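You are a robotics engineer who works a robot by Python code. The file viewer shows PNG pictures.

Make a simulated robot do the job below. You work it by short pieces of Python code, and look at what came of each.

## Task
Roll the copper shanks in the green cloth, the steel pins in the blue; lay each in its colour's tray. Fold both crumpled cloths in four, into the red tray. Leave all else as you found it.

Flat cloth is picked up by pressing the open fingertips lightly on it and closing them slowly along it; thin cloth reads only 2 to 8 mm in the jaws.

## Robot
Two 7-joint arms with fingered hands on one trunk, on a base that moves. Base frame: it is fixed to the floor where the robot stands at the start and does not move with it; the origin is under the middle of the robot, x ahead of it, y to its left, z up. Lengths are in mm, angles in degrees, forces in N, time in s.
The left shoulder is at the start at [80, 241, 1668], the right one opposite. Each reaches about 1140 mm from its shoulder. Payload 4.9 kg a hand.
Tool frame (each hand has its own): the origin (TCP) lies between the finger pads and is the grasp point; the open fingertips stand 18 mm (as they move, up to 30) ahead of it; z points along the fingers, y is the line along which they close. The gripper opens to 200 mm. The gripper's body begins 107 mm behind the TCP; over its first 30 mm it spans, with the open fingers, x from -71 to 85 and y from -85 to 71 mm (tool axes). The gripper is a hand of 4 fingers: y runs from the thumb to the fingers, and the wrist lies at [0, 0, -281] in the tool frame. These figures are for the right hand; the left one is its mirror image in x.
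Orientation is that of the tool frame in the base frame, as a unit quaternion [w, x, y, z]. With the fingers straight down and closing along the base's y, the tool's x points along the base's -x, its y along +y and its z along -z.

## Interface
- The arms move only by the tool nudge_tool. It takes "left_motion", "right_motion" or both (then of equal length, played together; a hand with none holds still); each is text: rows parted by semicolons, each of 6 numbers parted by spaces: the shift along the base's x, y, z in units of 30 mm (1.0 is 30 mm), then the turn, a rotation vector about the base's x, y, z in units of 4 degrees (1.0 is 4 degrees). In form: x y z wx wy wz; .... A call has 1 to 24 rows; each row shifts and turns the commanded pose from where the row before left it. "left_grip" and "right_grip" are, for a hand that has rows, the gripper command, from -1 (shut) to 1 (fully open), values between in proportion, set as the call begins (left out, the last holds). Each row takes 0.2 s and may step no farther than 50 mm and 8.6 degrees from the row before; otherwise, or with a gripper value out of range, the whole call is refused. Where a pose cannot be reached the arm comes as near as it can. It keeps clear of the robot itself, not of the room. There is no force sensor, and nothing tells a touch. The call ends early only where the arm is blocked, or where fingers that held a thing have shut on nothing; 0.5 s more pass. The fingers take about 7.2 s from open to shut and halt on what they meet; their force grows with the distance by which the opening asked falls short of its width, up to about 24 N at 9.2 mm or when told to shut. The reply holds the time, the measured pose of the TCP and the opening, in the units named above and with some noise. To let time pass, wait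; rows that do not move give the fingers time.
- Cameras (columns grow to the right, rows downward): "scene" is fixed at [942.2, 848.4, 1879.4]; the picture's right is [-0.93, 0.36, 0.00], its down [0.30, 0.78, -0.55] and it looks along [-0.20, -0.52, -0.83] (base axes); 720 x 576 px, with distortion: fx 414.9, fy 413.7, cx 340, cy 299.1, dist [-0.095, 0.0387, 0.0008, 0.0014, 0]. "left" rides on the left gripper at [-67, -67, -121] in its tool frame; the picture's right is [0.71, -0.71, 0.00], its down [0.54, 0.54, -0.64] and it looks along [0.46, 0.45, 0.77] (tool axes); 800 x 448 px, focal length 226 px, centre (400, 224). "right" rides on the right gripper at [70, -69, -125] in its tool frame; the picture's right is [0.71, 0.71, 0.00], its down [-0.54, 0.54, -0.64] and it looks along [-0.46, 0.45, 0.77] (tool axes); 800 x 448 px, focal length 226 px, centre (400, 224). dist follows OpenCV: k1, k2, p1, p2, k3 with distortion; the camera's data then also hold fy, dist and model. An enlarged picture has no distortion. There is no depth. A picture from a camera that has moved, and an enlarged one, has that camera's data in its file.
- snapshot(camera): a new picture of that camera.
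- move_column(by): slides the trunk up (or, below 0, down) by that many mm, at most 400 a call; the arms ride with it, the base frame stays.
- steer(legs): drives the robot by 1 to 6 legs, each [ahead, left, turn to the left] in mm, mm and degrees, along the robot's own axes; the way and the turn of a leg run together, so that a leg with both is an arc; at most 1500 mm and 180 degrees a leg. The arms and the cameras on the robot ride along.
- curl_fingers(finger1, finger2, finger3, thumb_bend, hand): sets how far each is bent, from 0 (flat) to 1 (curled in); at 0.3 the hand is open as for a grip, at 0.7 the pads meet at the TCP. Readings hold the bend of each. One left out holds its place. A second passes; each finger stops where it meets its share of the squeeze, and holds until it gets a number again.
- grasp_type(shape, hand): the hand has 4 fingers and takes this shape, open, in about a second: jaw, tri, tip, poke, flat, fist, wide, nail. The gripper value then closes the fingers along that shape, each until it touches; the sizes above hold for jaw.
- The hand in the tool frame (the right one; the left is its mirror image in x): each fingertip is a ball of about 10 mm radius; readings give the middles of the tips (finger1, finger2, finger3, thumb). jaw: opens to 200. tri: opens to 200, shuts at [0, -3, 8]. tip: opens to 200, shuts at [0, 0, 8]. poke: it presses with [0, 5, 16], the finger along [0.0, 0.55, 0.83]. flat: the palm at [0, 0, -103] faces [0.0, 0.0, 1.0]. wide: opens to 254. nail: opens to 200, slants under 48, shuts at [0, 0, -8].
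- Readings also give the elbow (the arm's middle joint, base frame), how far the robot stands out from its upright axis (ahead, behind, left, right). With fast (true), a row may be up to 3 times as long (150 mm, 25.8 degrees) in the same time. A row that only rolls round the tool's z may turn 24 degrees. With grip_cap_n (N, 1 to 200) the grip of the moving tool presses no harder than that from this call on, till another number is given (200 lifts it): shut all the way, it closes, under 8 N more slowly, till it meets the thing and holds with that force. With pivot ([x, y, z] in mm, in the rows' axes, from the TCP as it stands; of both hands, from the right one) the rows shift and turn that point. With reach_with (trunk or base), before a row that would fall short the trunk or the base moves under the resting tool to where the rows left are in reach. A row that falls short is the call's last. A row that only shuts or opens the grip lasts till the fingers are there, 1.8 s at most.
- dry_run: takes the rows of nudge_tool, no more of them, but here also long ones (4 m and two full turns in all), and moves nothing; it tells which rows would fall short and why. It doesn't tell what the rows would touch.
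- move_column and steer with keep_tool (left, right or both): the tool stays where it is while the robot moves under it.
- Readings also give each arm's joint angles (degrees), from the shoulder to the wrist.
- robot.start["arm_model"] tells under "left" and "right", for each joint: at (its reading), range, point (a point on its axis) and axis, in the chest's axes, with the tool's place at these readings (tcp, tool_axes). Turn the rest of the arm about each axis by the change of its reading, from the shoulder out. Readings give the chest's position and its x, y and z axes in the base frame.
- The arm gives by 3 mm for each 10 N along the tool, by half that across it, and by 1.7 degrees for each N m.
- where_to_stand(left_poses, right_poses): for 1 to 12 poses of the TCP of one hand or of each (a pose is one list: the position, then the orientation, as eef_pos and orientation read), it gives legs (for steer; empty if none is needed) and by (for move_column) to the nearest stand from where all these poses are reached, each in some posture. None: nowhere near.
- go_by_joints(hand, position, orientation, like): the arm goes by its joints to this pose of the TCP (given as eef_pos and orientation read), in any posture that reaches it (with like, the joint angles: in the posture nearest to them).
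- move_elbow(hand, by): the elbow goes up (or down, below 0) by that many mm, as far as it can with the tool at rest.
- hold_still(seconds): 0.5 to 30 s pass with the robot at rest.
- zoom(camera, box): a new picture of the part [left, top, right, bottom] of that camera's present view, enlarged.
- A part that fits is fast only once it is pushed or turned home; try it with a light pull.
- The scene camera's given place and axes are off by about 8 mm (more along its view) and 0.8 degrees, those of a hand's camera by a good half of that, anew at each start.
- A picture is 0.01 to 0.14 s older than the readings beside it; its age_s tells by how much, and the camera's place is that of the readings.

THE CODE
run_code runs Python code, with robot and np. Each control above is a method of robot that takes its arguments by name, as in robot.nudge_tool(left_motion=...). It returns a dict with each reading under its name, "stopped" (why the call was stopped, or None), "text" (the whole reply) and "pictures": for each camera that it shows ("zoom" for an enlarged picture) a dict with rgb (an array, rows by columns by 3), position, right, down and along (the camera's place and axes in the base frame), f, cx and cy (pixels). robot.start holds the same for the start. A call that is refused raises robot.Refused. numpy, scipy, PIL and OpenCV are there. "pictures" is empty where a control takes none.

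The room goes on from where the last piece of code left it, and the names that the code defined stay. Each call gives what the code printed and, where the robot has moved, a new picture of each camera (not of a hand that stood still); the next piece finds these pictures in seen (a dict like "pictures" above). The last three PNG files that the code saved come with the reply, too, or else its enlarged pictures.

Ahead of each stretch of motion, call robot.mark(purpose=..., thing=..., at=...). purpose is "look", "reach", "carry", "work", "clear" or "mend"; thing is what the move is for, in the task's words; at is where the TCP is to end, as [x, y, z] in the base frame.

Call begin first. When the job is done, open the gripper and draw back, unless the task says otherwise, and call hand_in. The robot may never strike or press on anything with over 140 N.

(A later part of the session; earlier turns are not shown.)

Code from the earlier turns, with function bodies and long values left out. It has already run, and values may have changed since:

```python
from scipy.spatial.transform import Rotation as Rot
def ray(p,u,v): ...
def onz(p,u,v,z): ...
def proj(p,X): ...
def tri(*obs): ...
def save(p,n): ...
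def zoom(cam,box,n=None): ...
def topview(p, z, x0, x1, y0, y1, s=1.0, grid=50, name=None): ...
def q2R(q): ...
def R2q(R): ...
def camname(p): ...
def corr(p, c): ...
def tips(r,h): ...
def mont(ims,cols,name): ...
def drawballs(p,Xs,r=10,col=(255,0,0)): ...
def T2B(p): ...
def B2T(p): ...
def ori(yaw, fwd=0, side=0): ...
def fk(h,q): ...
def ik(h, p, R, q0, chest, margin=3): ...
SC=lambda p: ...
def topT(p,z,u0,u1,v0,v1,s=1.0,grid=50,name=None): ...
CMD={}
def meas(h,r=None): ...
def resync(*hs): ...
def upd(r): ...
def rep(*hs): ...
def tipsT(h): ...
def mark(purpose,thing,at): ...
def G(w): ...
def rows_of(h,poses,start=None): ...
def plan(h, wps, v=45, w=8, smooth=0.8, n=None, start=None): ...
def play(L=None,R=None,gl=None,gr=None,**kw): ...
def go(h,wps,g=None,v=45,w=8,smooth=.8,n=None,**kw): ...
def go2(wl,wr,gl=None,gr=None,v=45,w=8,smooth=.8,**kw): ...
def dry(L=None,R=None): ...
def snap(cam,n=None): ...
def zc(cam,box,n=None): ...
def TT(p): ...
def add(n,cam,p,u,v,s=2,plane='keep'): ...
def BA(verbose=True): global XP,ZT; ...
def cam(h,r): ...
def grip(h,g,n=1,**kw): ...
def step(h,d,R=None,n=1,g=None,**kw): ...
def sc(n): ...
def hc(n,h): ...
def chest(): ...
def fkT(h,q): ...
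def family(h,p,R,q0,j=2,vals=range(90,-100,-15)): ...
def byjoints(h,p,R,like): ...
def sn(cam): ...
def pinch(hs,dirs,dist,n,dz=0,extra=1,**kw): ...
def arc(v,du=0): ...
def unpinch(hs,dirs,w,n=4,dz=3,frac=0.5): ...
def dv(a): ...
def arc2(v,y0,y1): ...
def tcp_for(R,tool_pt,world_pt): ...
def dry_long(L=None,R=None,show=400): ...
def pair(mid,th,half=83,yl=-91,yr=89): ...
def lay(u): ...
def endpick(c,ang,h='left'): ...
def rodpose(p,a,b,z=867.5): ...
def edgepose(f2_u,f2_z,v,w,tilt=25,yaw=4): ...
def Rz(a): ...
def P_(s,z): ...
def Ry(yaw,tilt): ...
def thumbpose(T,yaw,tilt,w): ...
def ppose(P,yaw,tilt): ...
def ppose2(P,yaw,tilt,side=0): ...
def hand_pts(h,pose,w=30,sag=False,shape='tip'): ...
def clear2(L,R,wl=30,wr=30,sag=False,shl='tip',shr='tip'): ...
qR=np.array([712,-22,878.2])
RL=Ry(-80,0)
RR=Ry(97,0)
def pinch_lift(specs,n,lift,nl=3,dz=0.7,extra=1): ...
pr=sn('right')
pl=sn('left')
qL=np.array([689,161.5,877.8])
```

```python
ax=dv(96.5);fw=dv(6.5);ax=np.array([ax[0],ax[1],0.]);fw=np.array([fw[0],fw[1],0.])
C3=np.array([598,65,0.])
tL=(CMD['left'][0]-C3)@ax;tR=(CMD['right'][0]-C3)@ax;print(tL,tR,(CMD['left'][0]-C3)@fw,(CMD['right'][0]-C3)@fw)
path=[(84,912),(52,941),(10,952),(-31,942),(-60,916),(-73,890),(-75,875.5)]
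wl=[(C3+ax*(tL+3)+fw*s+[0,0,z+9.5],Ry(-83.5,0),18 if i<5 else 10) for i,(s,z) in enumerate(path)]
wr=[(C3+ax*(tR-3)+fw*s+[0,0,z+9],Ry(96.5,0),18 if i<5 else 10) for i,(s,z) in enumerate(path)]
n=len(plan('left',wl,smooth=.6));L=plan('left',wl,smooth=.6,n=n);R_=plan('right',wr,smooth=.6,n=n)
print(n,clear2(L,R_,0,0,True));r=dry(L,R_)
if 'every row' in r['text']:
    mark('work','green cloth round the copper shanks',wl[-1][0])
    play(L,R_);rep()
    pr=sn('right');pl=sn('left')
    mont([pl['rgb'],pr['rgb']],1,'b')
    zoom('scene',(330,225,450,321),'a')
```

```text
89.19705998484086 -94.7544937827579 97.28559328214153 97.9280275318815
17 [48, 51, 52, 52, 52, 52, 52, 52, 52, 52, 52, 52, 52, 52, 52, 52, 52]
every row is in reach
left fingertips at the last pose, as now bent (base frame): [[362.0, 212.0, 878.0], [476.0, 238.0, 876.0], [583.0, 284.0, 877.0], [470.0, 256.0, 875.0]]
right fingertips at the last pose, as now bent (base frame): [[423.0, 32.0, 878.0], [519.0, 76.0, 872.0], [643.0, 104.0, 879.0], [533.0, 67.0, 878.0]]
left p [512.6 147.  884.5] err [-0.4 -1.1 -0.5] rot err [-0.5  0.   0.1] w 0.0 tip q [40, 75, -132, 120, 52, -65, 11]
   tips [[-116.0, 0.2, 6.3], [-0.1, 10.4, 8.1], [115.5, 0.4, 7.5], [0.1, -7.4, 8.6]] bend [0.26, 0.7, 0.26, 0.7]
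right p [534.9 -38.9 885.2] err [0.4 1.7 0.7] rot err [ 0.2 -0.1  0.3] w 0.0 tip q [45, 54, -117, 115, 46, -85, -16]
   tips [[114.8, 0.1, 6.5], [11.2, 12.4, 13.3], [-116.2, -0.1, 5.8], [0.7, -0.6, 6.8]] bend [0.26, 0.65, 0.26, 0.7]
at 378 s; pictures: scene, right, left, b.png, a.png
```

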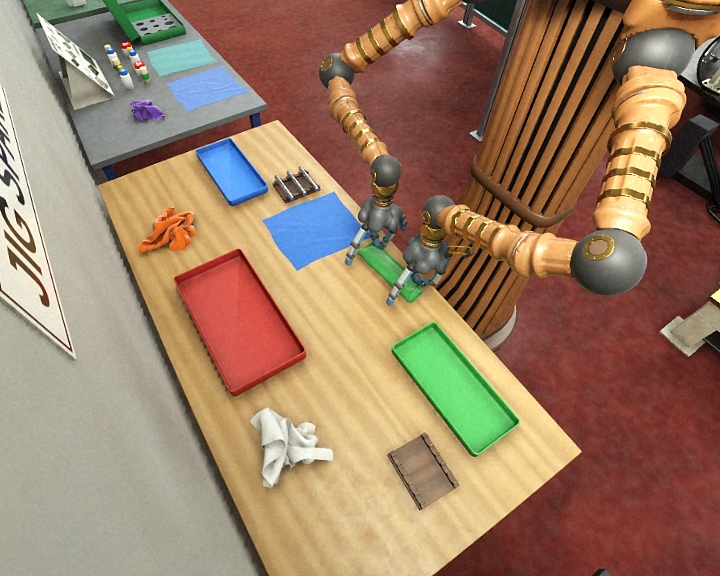

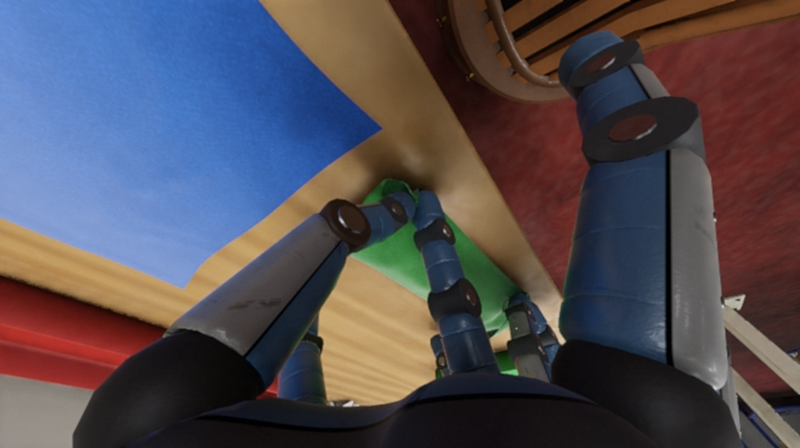

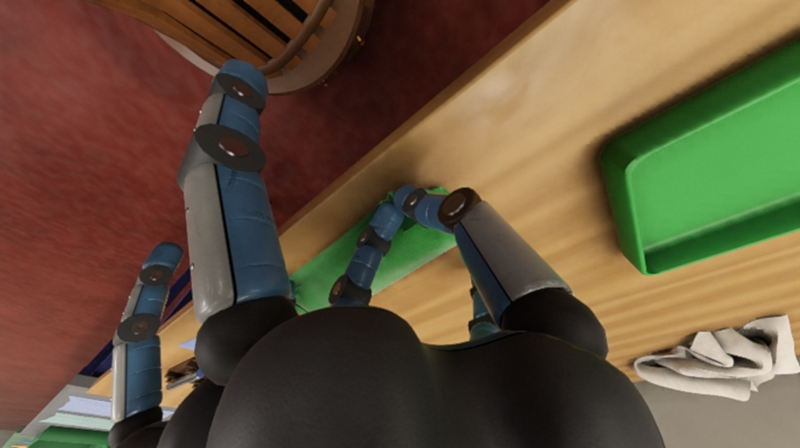

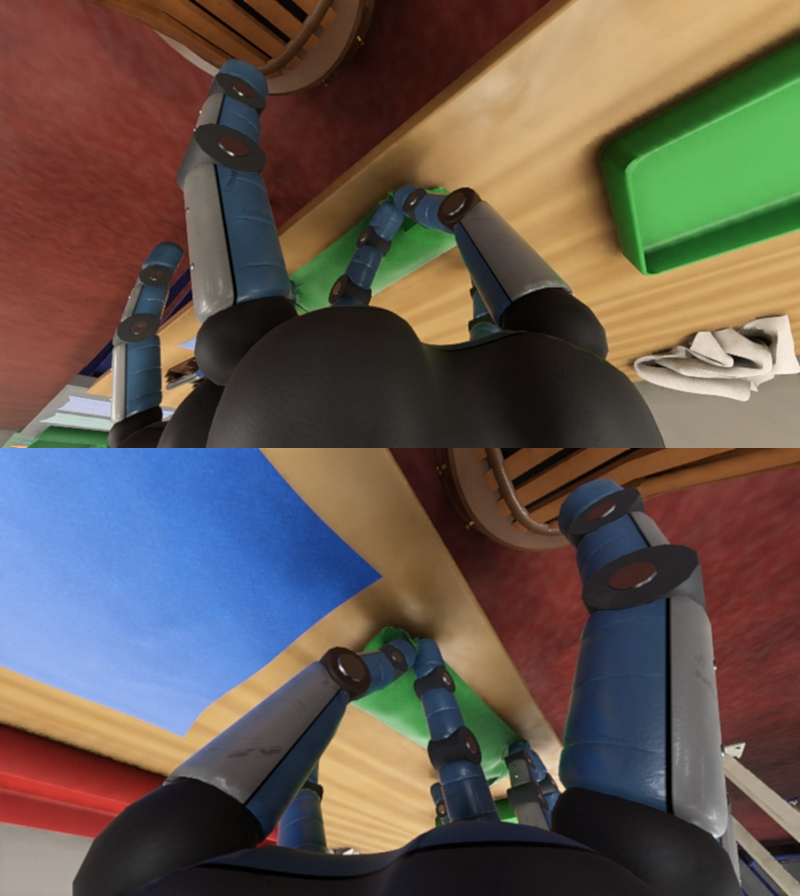

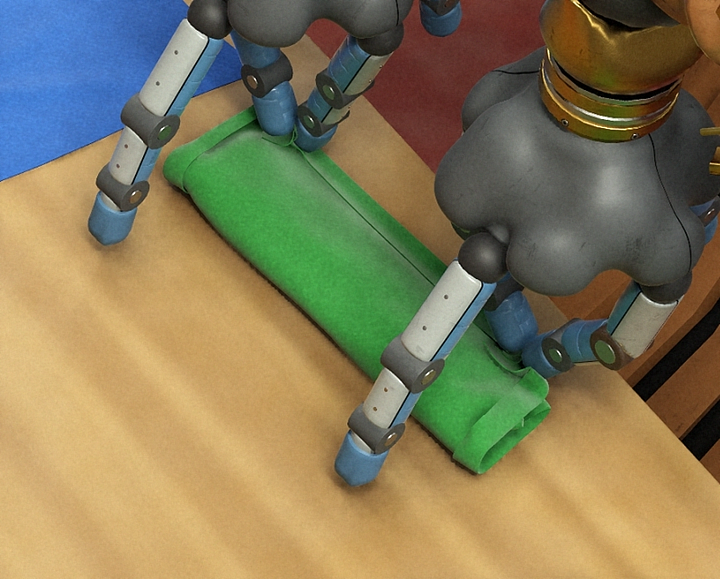

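```python
pl_,Rl_=CMD['left'];pr_,Rr_=CMD['right']
L0=[(pl_+(ax*1.5-fw*1.0)*(k+1)+[0,0,1.2*k],Rl_) for k in range(4)]
R0_=[(pr_+(-ax*1.5-fw*1.0)*(k+1)+[0,0,1.2*k],Rr_) for k in range(4)]
Cc=np.array([575,64,0.])
eL=Cc+ax*100+[0,0,925];eR=Cc-ax*96+[0,0,925]
wl=[(L0[-1][0]+np.array([-3,12,30]),Rl_,15),((525,205,945),Ry(-45,0),30),((545,205,945),Ry(8,0),30),(eL,Ry(22,0),20)]
wr=[(R0_[-1][0]+np.array([0,-12,30]),Rr_,15),((555,-85,945),Ry(85,0),10),((575,-75,945),Ry(50,0),10),(eR,Ry(22,0),20)]
n=max(len(plan('left',wl,30,8,.7,start=L0[-1])),len(plan('right',wr,30,8,.7,start=R0_[-1])))
L1=plan('left',wl,30,8,.7,n,start=L0[-1]);R1=plan('right',wr,30,8,.7,n,start=R0_[-1])
print(n,clear2(L0+L1,R0_+R1,66,66))
dry_long(L0+L1,R0_+R1)
```

```text
18 [31, 34, 37, 40, 45, 53, 64, 78, 94, 111, 129, 144, 122, 97, 77, 62, 53, 48, 44, 36, 28, 19]
every row is in reach
left fingertips at the last pose, as now bent (base frame): [[584.0, 176.0, 918.0], [528.0, 278.0, 916.0], [455.0, 370.0, 917.0], [513.0, 268.0, 915.0]]
right fingertips at the last pose, as now bent (base frame): [[517.0, 183.0, 919.0], [584.0, 102.0, 912.0], [645.0, -9.0, 920.0], [581.0, 87.0, 918.0]]
at 382 s; pictures: scene
```

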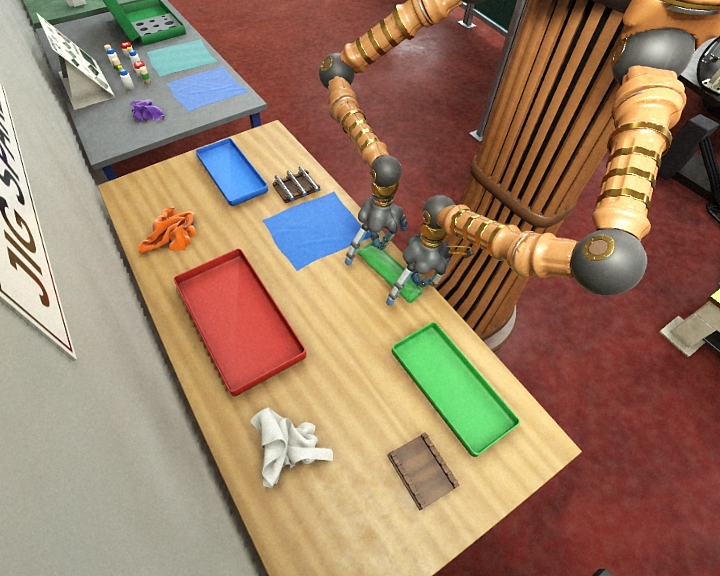

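```python
mark('reach','ends of the green roll',eL)
play((L0+L1)[:18],(R0_+R1)[:18],G(66),G(66));rep()
pr=sn('right');pl=sn('left')
mont([pl['rgb'],pr['rgb']],1,'b')
zoom('scene',(340,225,450,313),'a')
topview(sc('a'),875,470,660,-90,220,2.5,25,'c')
```

```text
left p [543.  204.4 943.6] err [-0.1  0.4 -0.9] rot err [-0.2  0.1  0.1] w 66.1 tip q [59, 65, -119, 124, 53, -83, 76]
   tips [[-146.0, 0.0, -13.0], [0.2, 43.4, 7.9], [146.1, 0.2, -13.2], [0.0, -43.1, 8.3]] bend [0.0, 0.57, 0.0, 0.57]
right p [577.9 -65.3 941.5] err [0.9 0.6 0.7] rot err [-0.5  0.1 -0.1] w 66.5 tip q [50, 46, -104, 116, 45, -99, 24]
   tips [[146.6, 0.3, -12.9], [0.2, 42.4, 8.6], [-143.7, -0.6, -10.2], [0.4, -43.3, 7.2]] bend [0.0, 0.57, 0.0, 0.56]
at 387 s; pictures: scene, right, left, b.png, a.png, c.png
```

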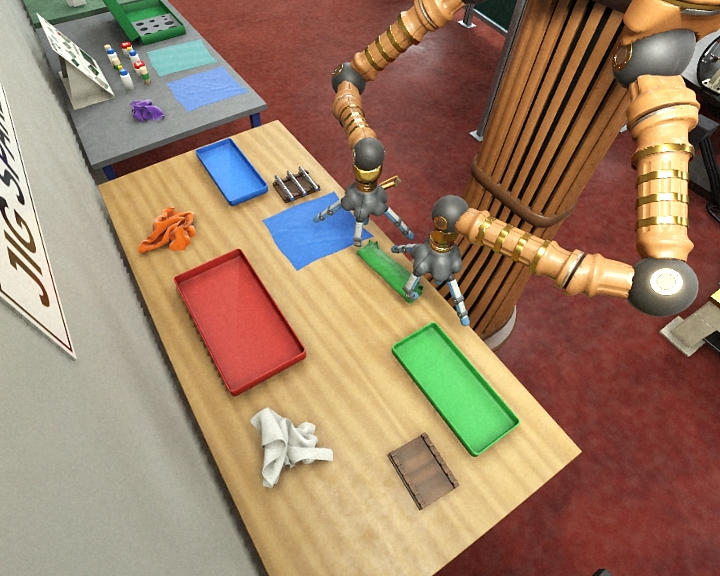

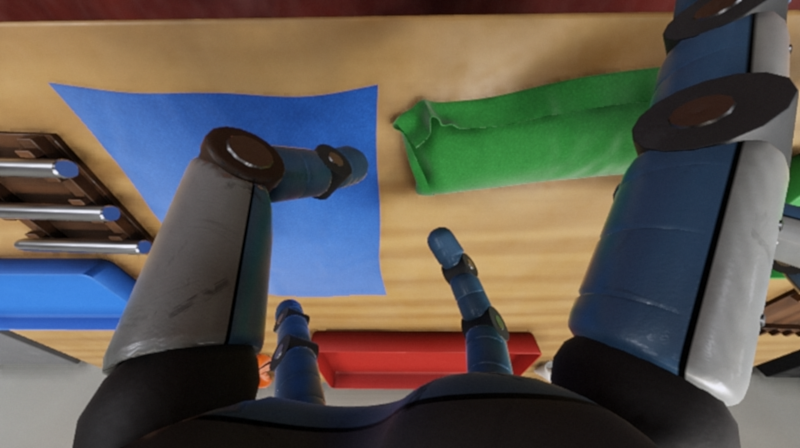

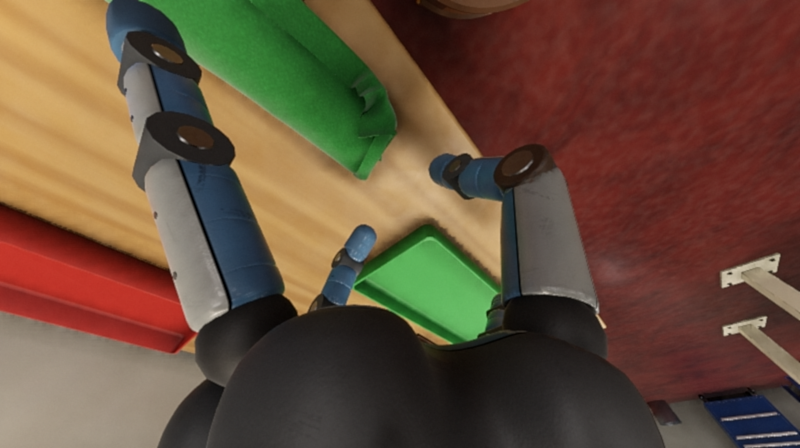

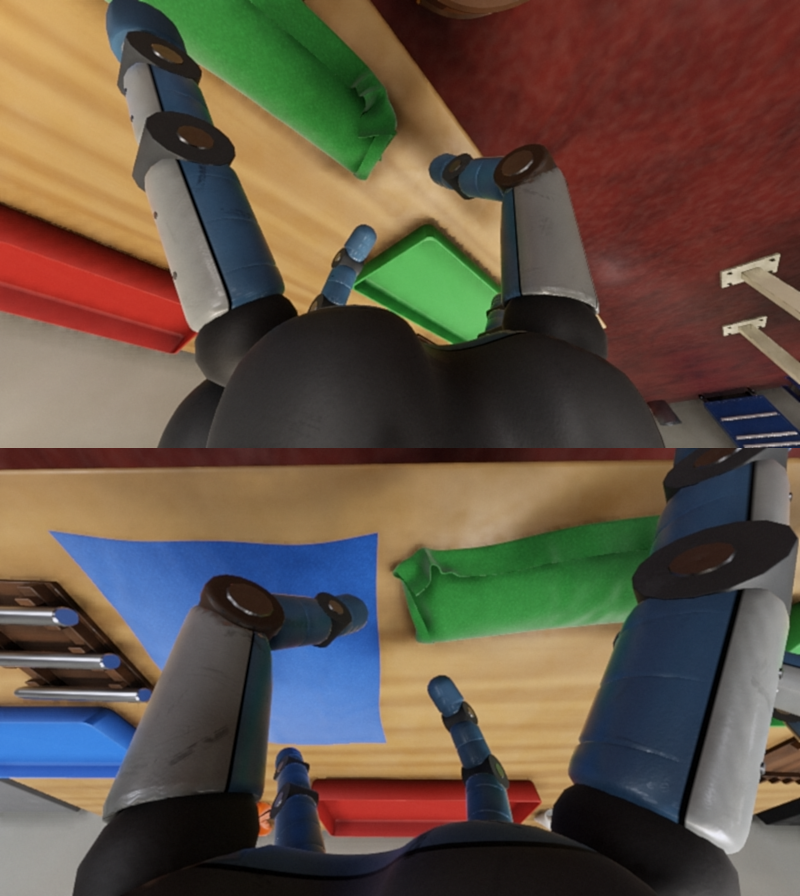

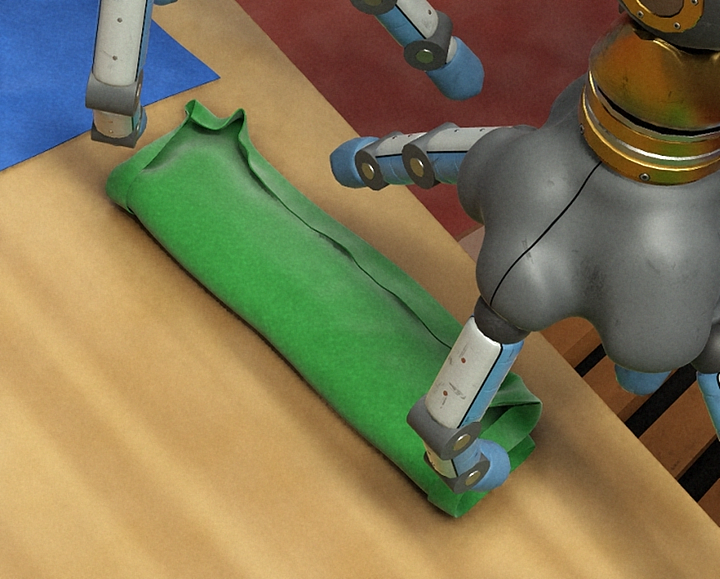

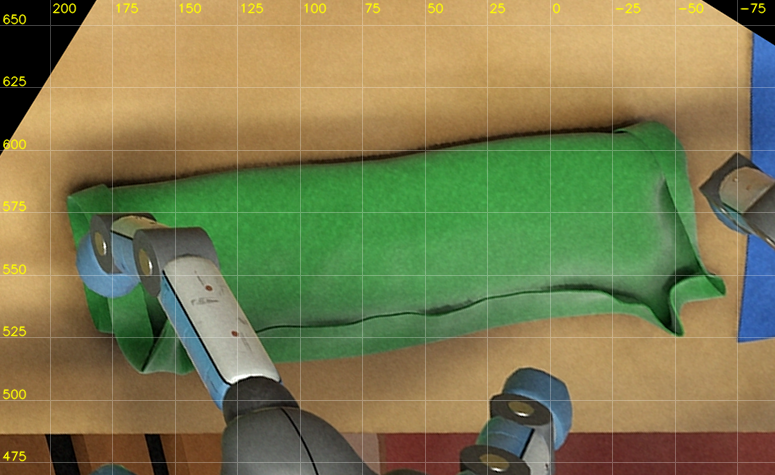

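```python
Cc=np.array([565,65,0.])
gL=Cc+ax*102+[0,0,879.0];gR=Cc-ax*98+[0,0,878.8]
print(gL,gR)
wl=[(gL+[0,4,35],Ry(21,0),22),(gL+[0,0,12],Ry(22,0),14),(gL,None,5)]
wr=[(gR+[0,-6,35],Ry(24,0),22),(gR+[0,0,12],Ry(22,0),14),(gR,None,5)]
n=max(len(plan('left',wl,smooth=.5)),len(plan('right',wr,smooth=.5)))
L=plan('left',wl,smooth=.5,n=n);R_=plan('right',wr,smooth=.5,n=n)
print(n,clear2(L,R_,66,66))
TC=np.array([640,445,0.])
wl2=[(gL+[0,0,70],None,30),(TC+[0,98,950],Ry(15.5,0),45),(TC+[-15,98,885],None,30)]
wr2=[(gR+[0,0,70],None,30),(TC+[0,-98,950],Ry(15.5,0),45),(TC+[-15,-98,885],None,30)]
L2=plan('left',wl2,n=16,start=L[-1]);R2=plan('right',wr2,n=16,start=R_[-1])
dry_long(L+L2,R_+R2)
```

```text
[553.4532722  166.34432928 879.        ] [576.09391495 -32.37004186 878.8       ]
8 [46, 41, 33, 27, 24, 23, 23, 23]
every row is in reach
left fingertips at the last pose, as now bent (base frame): [[570.0, 527.0, 896.0], [542.0, 677.0, 876.0], [437.0, 787.0, 897.0], [465.0, 638.0, 875.0]]
right fingertips at the last pose, as now bent (base frame): [[477.0, 596.0, 897.0], [582.0, 485.0, 877.0], [609.0, 338.0, 897.0], [505.0, 446.0, 877.0]]
at 387 s; pictures: scene
```

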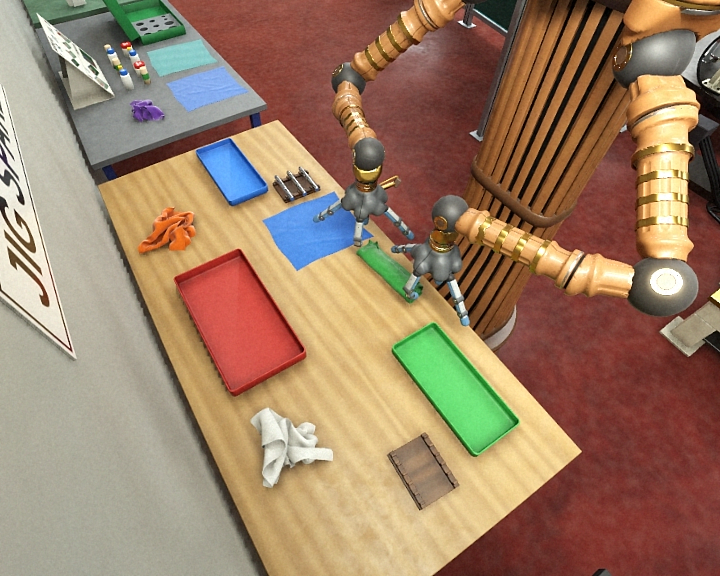

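```python
gL=np.array([556.5,166.5,880.2]);gR=np.array([579,-30.5,879.2])
wl=[(gL+[0,4,35],Ry(21,0),22),(gL+[0,0,12],Ry(22,0),14),(gL,None,5)]
wr=[(gR+[0,-6,35],Ry(24,0),22),(gR+[0,0,12],Ry(21,0),14),(gR,None,5)]
n=max(len(plan('left',wl,smooth=.5)),len(plan('right',wr,smooth=.5)))
L=plan('left',wl,smooth=.5,n=n);R_=plan('right',wr,smooth=.5,n=n)
print(clear2(L,R_,70,70))
mark('reach','ends of the green roll',gL)
play(L,R_,G(70),G(70));rep()
pr=sn('right');pl=sn('left')
mont([pl['rgb'],pr['rgb']],1,'b')
zoom('scene',(340,225,450,313),'a')
```

```text
[46, 41, 33, 26, 23, 22, 22, 22]
left p [556.5 166.4 879.7] err [-0.  -0.1 -0.5] rot err [-0.2  0.1 -0. ] w 69.8 tip q [56, 55, -118, 115, 47, -83, 92]
   tips [[-146.0, 0.0, -13.0], [0.3, 44.5, 8.1], [146.1, 0.2, -13.2], [-0.1, -44.1, 7.5]] bend [0.0, 0.56, 0.0, 0.56]
right p [579.7 -30.2 880. ] err [0.7 0.3 0.8] rot err [-0.3  0.1  0.2] w 70.4 tip q [48, 37, -103, 108, 36, -97, 42]
   tips [[146.6, 0.3, -12.9], [-0.6, 45.5, 8.6], [-143.7, -0.6, -10.2], [-0.1, -44.8, 8.4]] bend [0.0, 0.56, 0.0, 0.56]
at 389 s; pictures: scene, right, left, b.png, a.png
```

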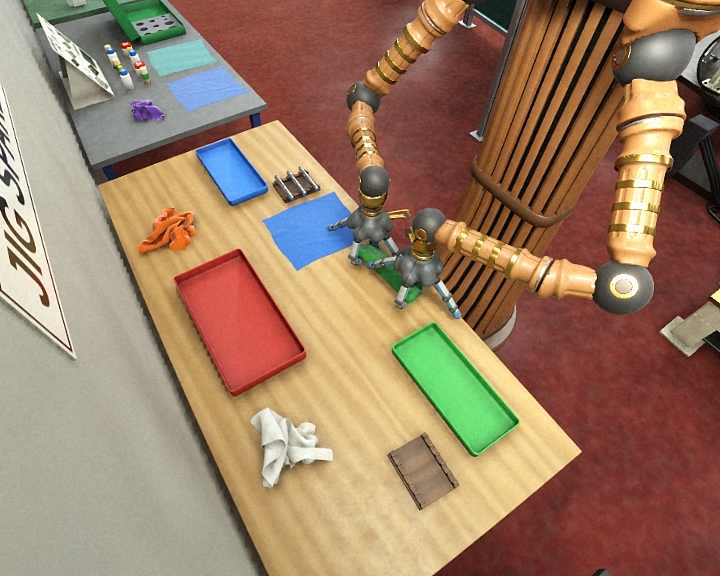

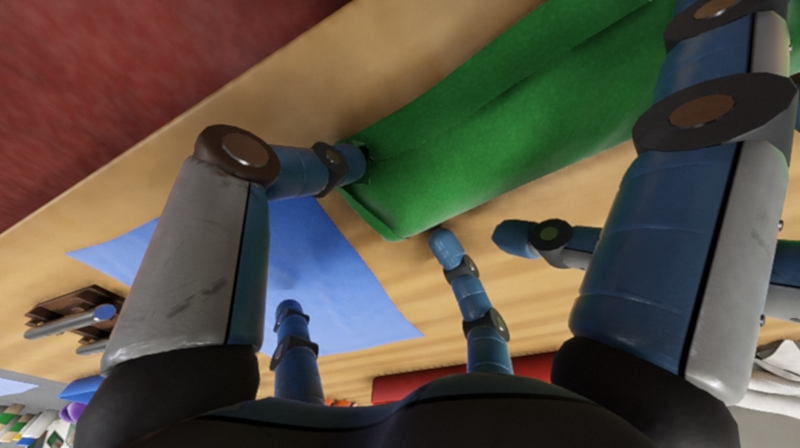

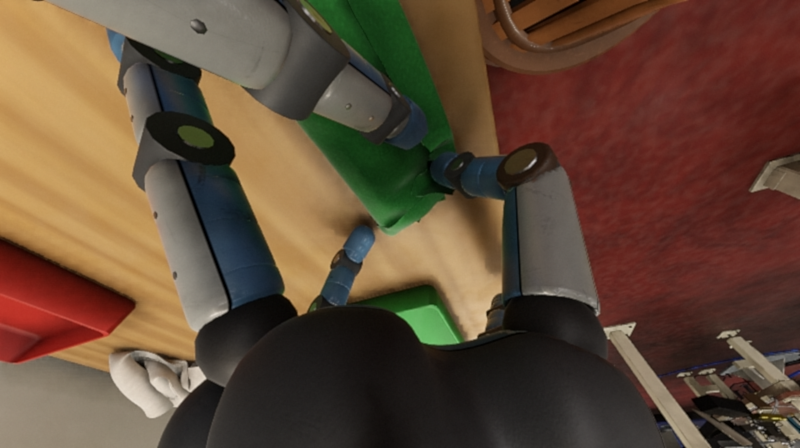

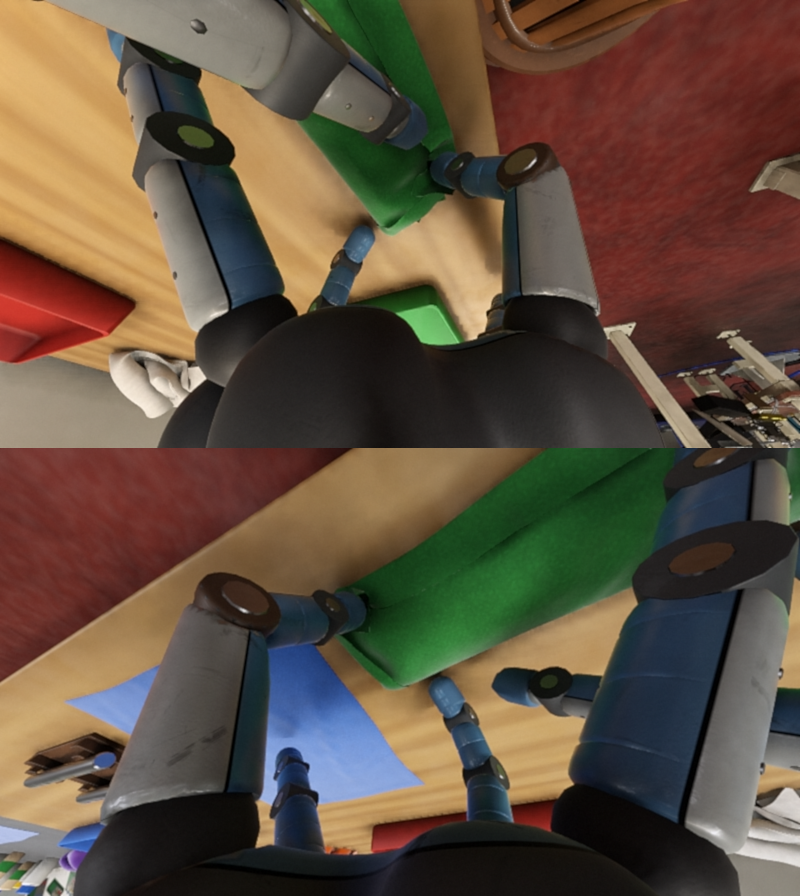

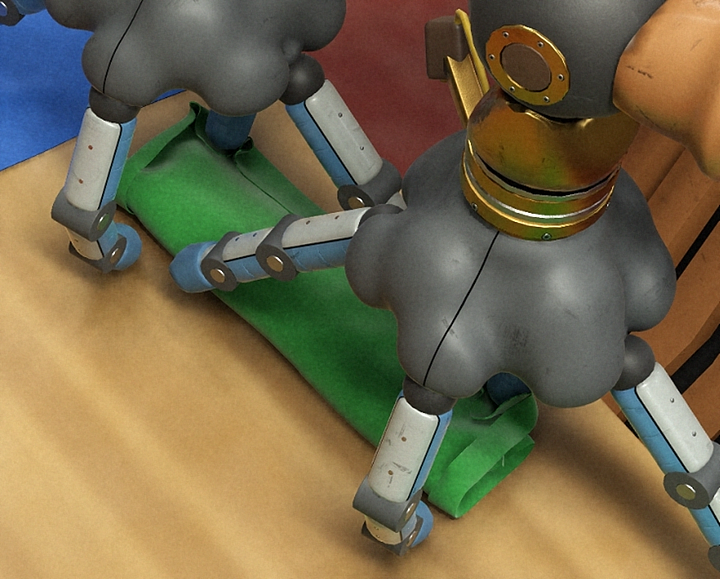

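```python
n=14
L=[(gL+np.array([2,-2,1.0])*min(1,(k+1)/10),Ry(22,0)) for k in range(n)]
R_=[(gR+np.array([2,1,1.0])*min(1,(k+1)/10),Ry(21,0)) for k in range(n)]
play(L,R_,-1,-1);rep()
pr=sn('right');pl=sn('left')
mont([pl['rgb'],pr['rgb']],1,'b')
zoom('scene',(340,225,450,313),'a')
```

```text
left p [557.5 164.2 881.5] err [-1.  -0.3  0.3] rot err [-0.2  0.1 -0. ] w 0.0 tip q [56, 55, -118, 115, 47, -83, 92]
   tips [[-115.4, 0.5, 6.3], [-0.1, 9.9, 10.1], [114.6, 0.0, 6.0], [0.0, -9.9, 8.1]] bend [0.26, 0.69, 0.26, 0.7]
right p [580.6 -29.1 883.2] err [-0.4  0.4  3. ] rot err [-0.1  0.2  0.5] w 0.0 tip q [48, 37, -102, 108, 37, -97, 42]
   tips [[118.7, -1.9, 5.2], [0.2, 8.8, 11.7], [-125.0, -0.1, 2.7], [-0.2, -10.2, 10.3]] bend [0.24, 0.68, 0.18, 0.7]
at 395 s; pictures: scene, right, left, b.png, a.png
```

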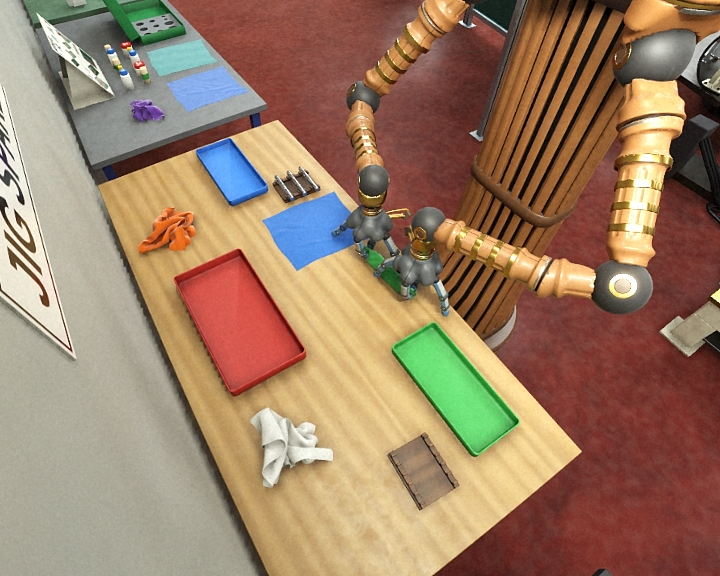

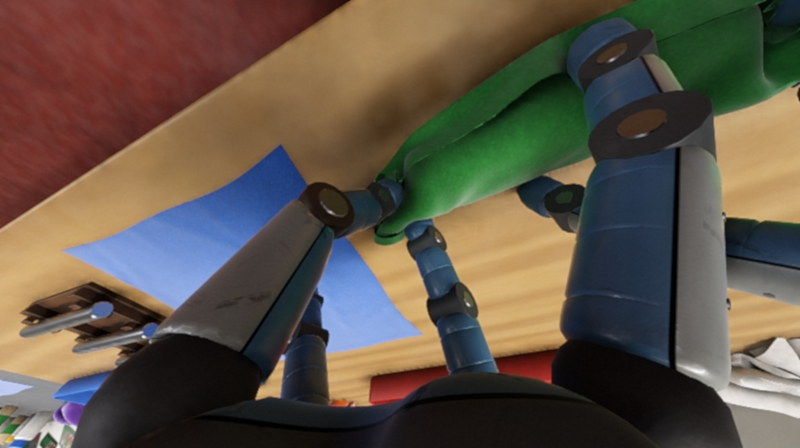

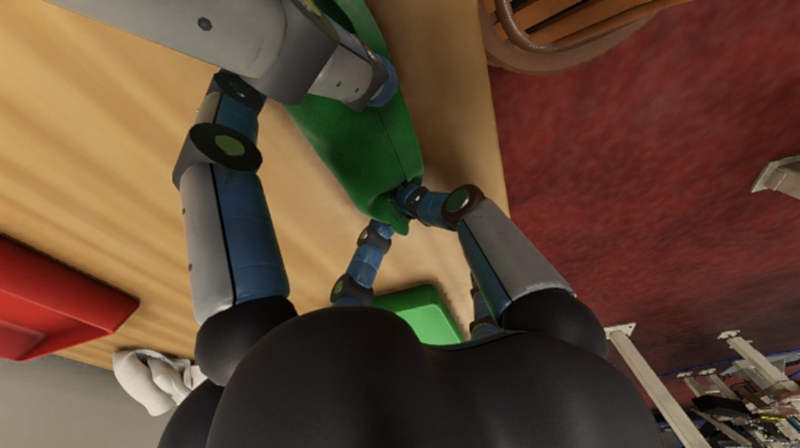

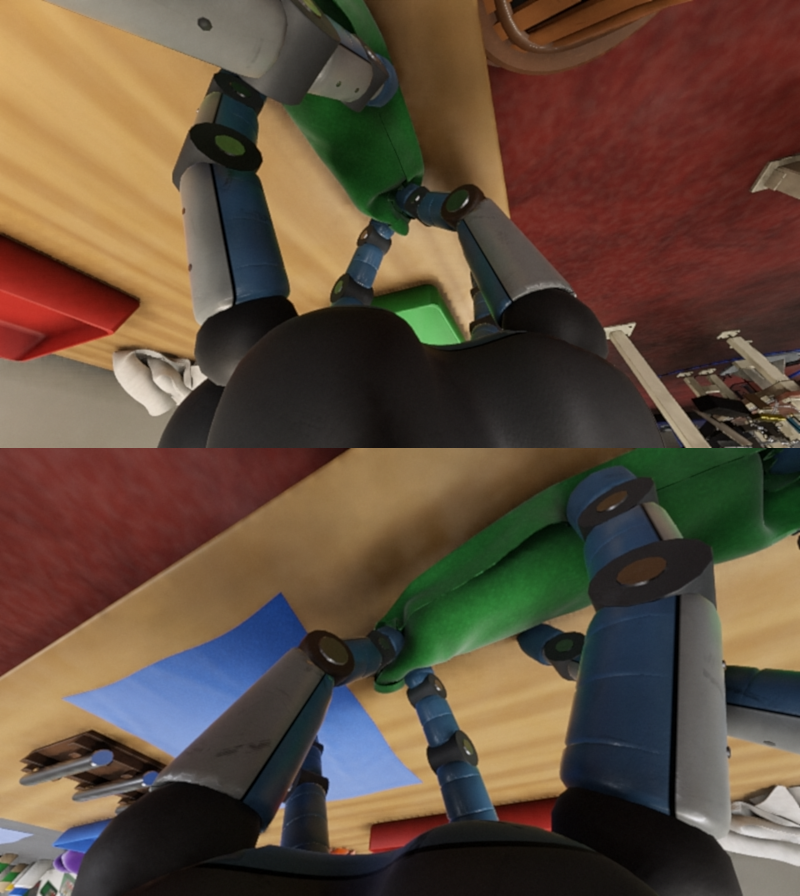

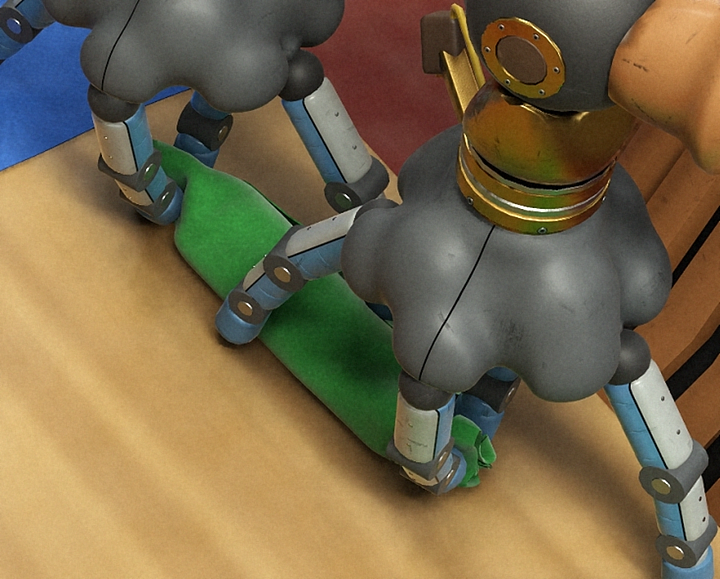

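```python
mark('carry','green roll',(634,545,890))
pL,RL=CMD['left'];pR,RR=CMD['right']
go2([(pL-ax*2.5+[0,0,12],None,5),(pL-ax*4+[0,0,38],None,8)],[(pR+ax*2.5+[0,0,12],None,5),(pR+ax*4+[0,0,38],None,8)],smooth=.5)
rep()
pr=sn('right');pl=sn('left')
mont([pl['rgb'],pr['rgb']],1,'b')
zoom('scene',(340,225,450,313),'a')
```

```text
left p [558.7 160.1 917.8] err [-0.3 -0.4 -1.4] rot err [-0.3 -0.  -0. ] w 0.0 tip q [56, 56, -115, 119, 49, -87, 94]
   tips [[-115.4, 0.5, 6.3], [-0.1, 9.9, 10.1], [114.6, 0.0, 6.0], [0.1, -8.8, 7.8]] bend [0.26, 0.69, 0.26, 0.7]
right p [581.4 -25.3 918.8] err [0.9 0.2 0.6] rot err [-0.4  0.   0.2] w 0.0 tip q [46, 38, -99, 112, 38, -102, 44]
   tips [[115.3, 0.1, 6.2], [1.2, 9.0, 12.3], [-123.8, -0.1, 3.4], [-0.2, -10.2, 10.3]] bend [0.26, 0.68, 0.18, 0.7]
at 398 s; pictures: scene, right, left, b.png, a.png
```

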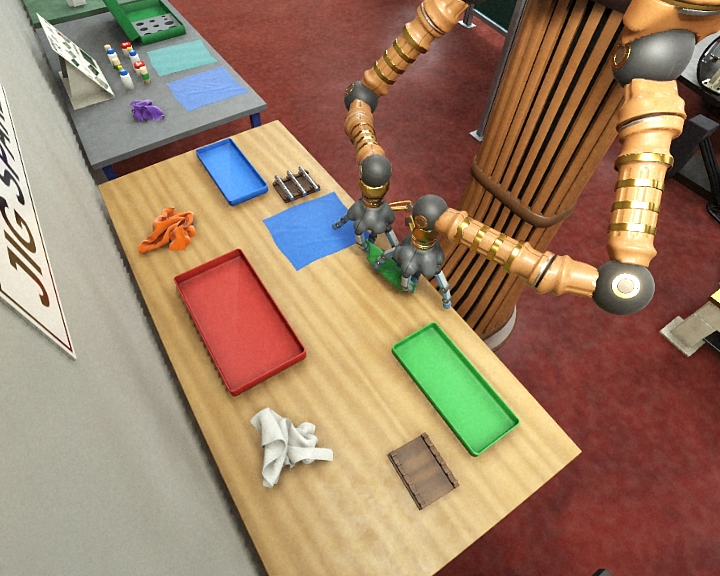

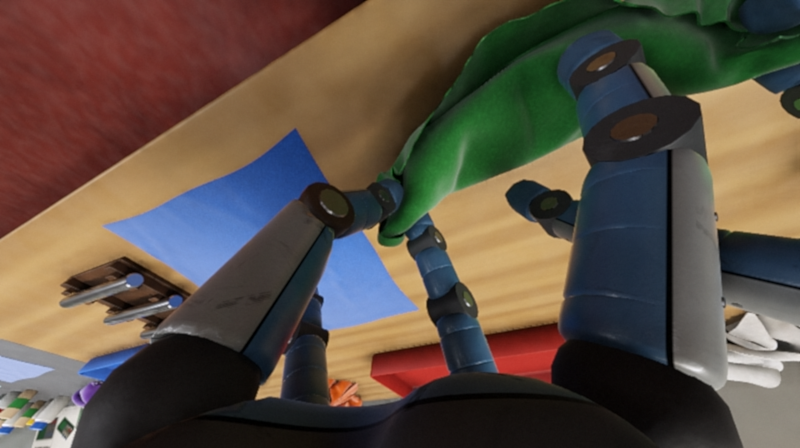

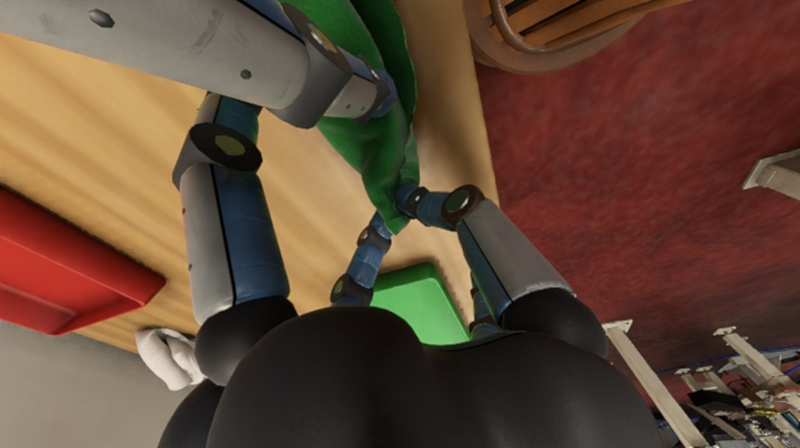

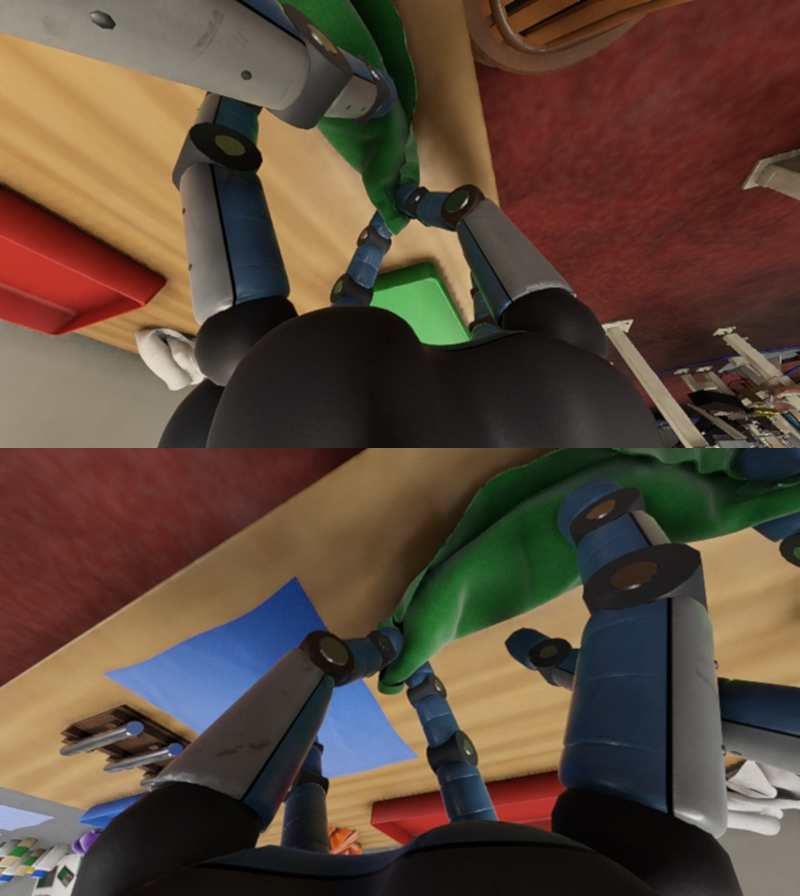

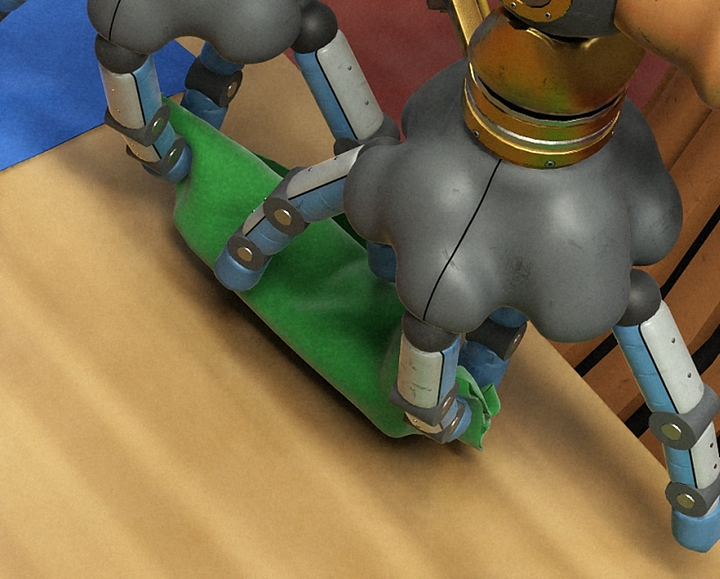

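```python
pL,RL=CMD['left'];pR,RR=CMD['right']
half=np.linalg.norm((pL-pR)[:2])/2;mid=(pL+pR)/2;hd0=np.degrees(np.arctan2(*(pL-pR)[[1,0]]));print(half,mid,hd0)
def duo(m,hd,skew,half,tilt=0):
    a=np.array([np.cos(np.radians(hd)),np.sin(np.radians(hd)),0]);m=np.array(m,float)
    Rt=Rot.from_rotvec(-a*np.radians(tilt)).as_matrix()
    R=Rt@Ry(hd-90+skew,0)
    return (m+a*half+[0,0,.5],R),(m-a*half-[0,0,.5],R)
W=[duo(mid+[3,15,35],hd0,15.5,half),duo((590,170,968),95,16,half),duo((650,390,966),91,19,half),duo((660,445,940),90,20,half)]
wl=[(a[0],a[1],v) for (a,b),v in zip(W,(14,26,26,16))];wr=[(b[0],b[1],v) for (a,b),v in zip(W,(14,26,26,16))]
n=max(len(plan('left',wl,smooth=1.1)),len(plan('right',wr,smooth=1.1)))
L=plan('left',wl,smooth=1.1,n=n);R_=plan('right',wr,smooth=1.1,n=n)
sp=[np.linalg.norm(a[0]-b[0]) for a,b in zip(L,R_)];print(n,np.round(sp,1),clear2(L,R_,0,0,True))
r=dry_long(L[:24],R_[:24])
```

```text
93.6502132979731 [569.75  67.5  918.7 ] 96.62050855656663
22 [187.3 187.4 187.6 187.8 188.  188.1 188.  187.9 187.7 187.6 187.4 187.3
 187.1 187.  186.9 186.9 187.  187.  187.1 187.2 187.3 187.3] [21, 21, 22, 22, 23, 24, 24, 24, 23, 23, 22, 21, 21, 20, 20, 19, 19, 19, 19, 18, 18, 18]
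every row is in reach
left fingertips at the last pose, as now bent (base frame): [[599.0, 560.0, 933.0], [547.0, 665.0, 929.0], [478.0, 757.0, 933.0], [531.0, 655.0, 931.0]]
right fingertips at the last pose, as now bent (base frame): [[517.0, 574.0, 933.0], [584.0, 482.0, 928.0], [642.0, 371.0, 937.0], [568.0, 471.0, 930.0]]
at 403 s; pictures: scene
```

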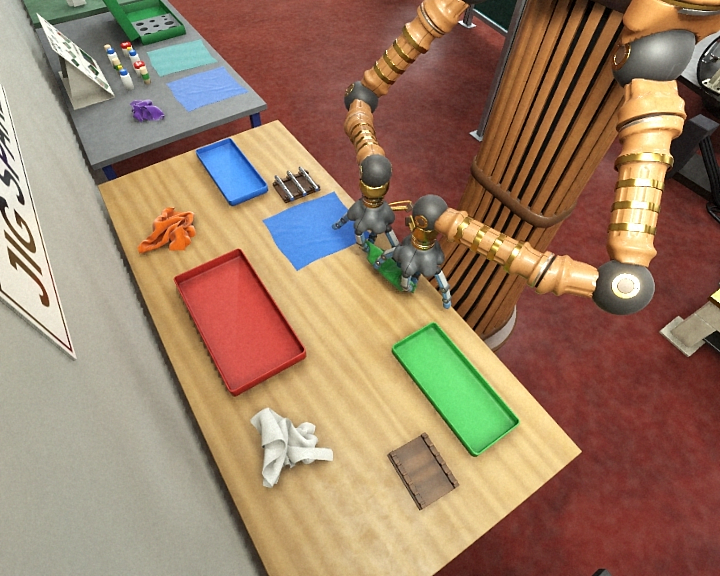

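```python
zoom('scene',(380,310,530,460),'t');topview(sc('t'),889,530,740,240,650,1.8,25,'c')
play(L,R_);rep()
pr=sn('right');pl=sn('left')
mont([pl['rgb'],pr['rgb']],1,'b')
zoom('scene',(380,310,540,460),'a')
```

```text
left p [660.1 538.4 937.6] err [ 0.1 -0.2 -2.9] rot err [-0.1 -0.1  0.1] w 0.0 tip q [78, 72, -110, 97, 68, -73, 45]
   tips [[-115.4, 0.5, 6.3], [-0.1, 9.9, 10.1], [114.6, 0.0, 6.0], [-0.2, -9.6, 8.3]] bend [0.26, 0.69, 0.26, 0.7]
right p [661.5 352.7 939.8] err [1.5 1.3 0.3] rot err [-0.2  0.1  0. ] w 0.0 tip q [-24, 57, -68, 53, 51, -86, 52]
   tips [[115.3, 0.1, 6.2], [1.2, 9.0, 12.3], [-128.8, -0.1, 0.4], [-0.2, -10.2, 10.3]] bend [0.26, 0.68, 0.16, 0.7]
at 413 s; pictures: scene, right, left, c.png, b.png, a.png
```

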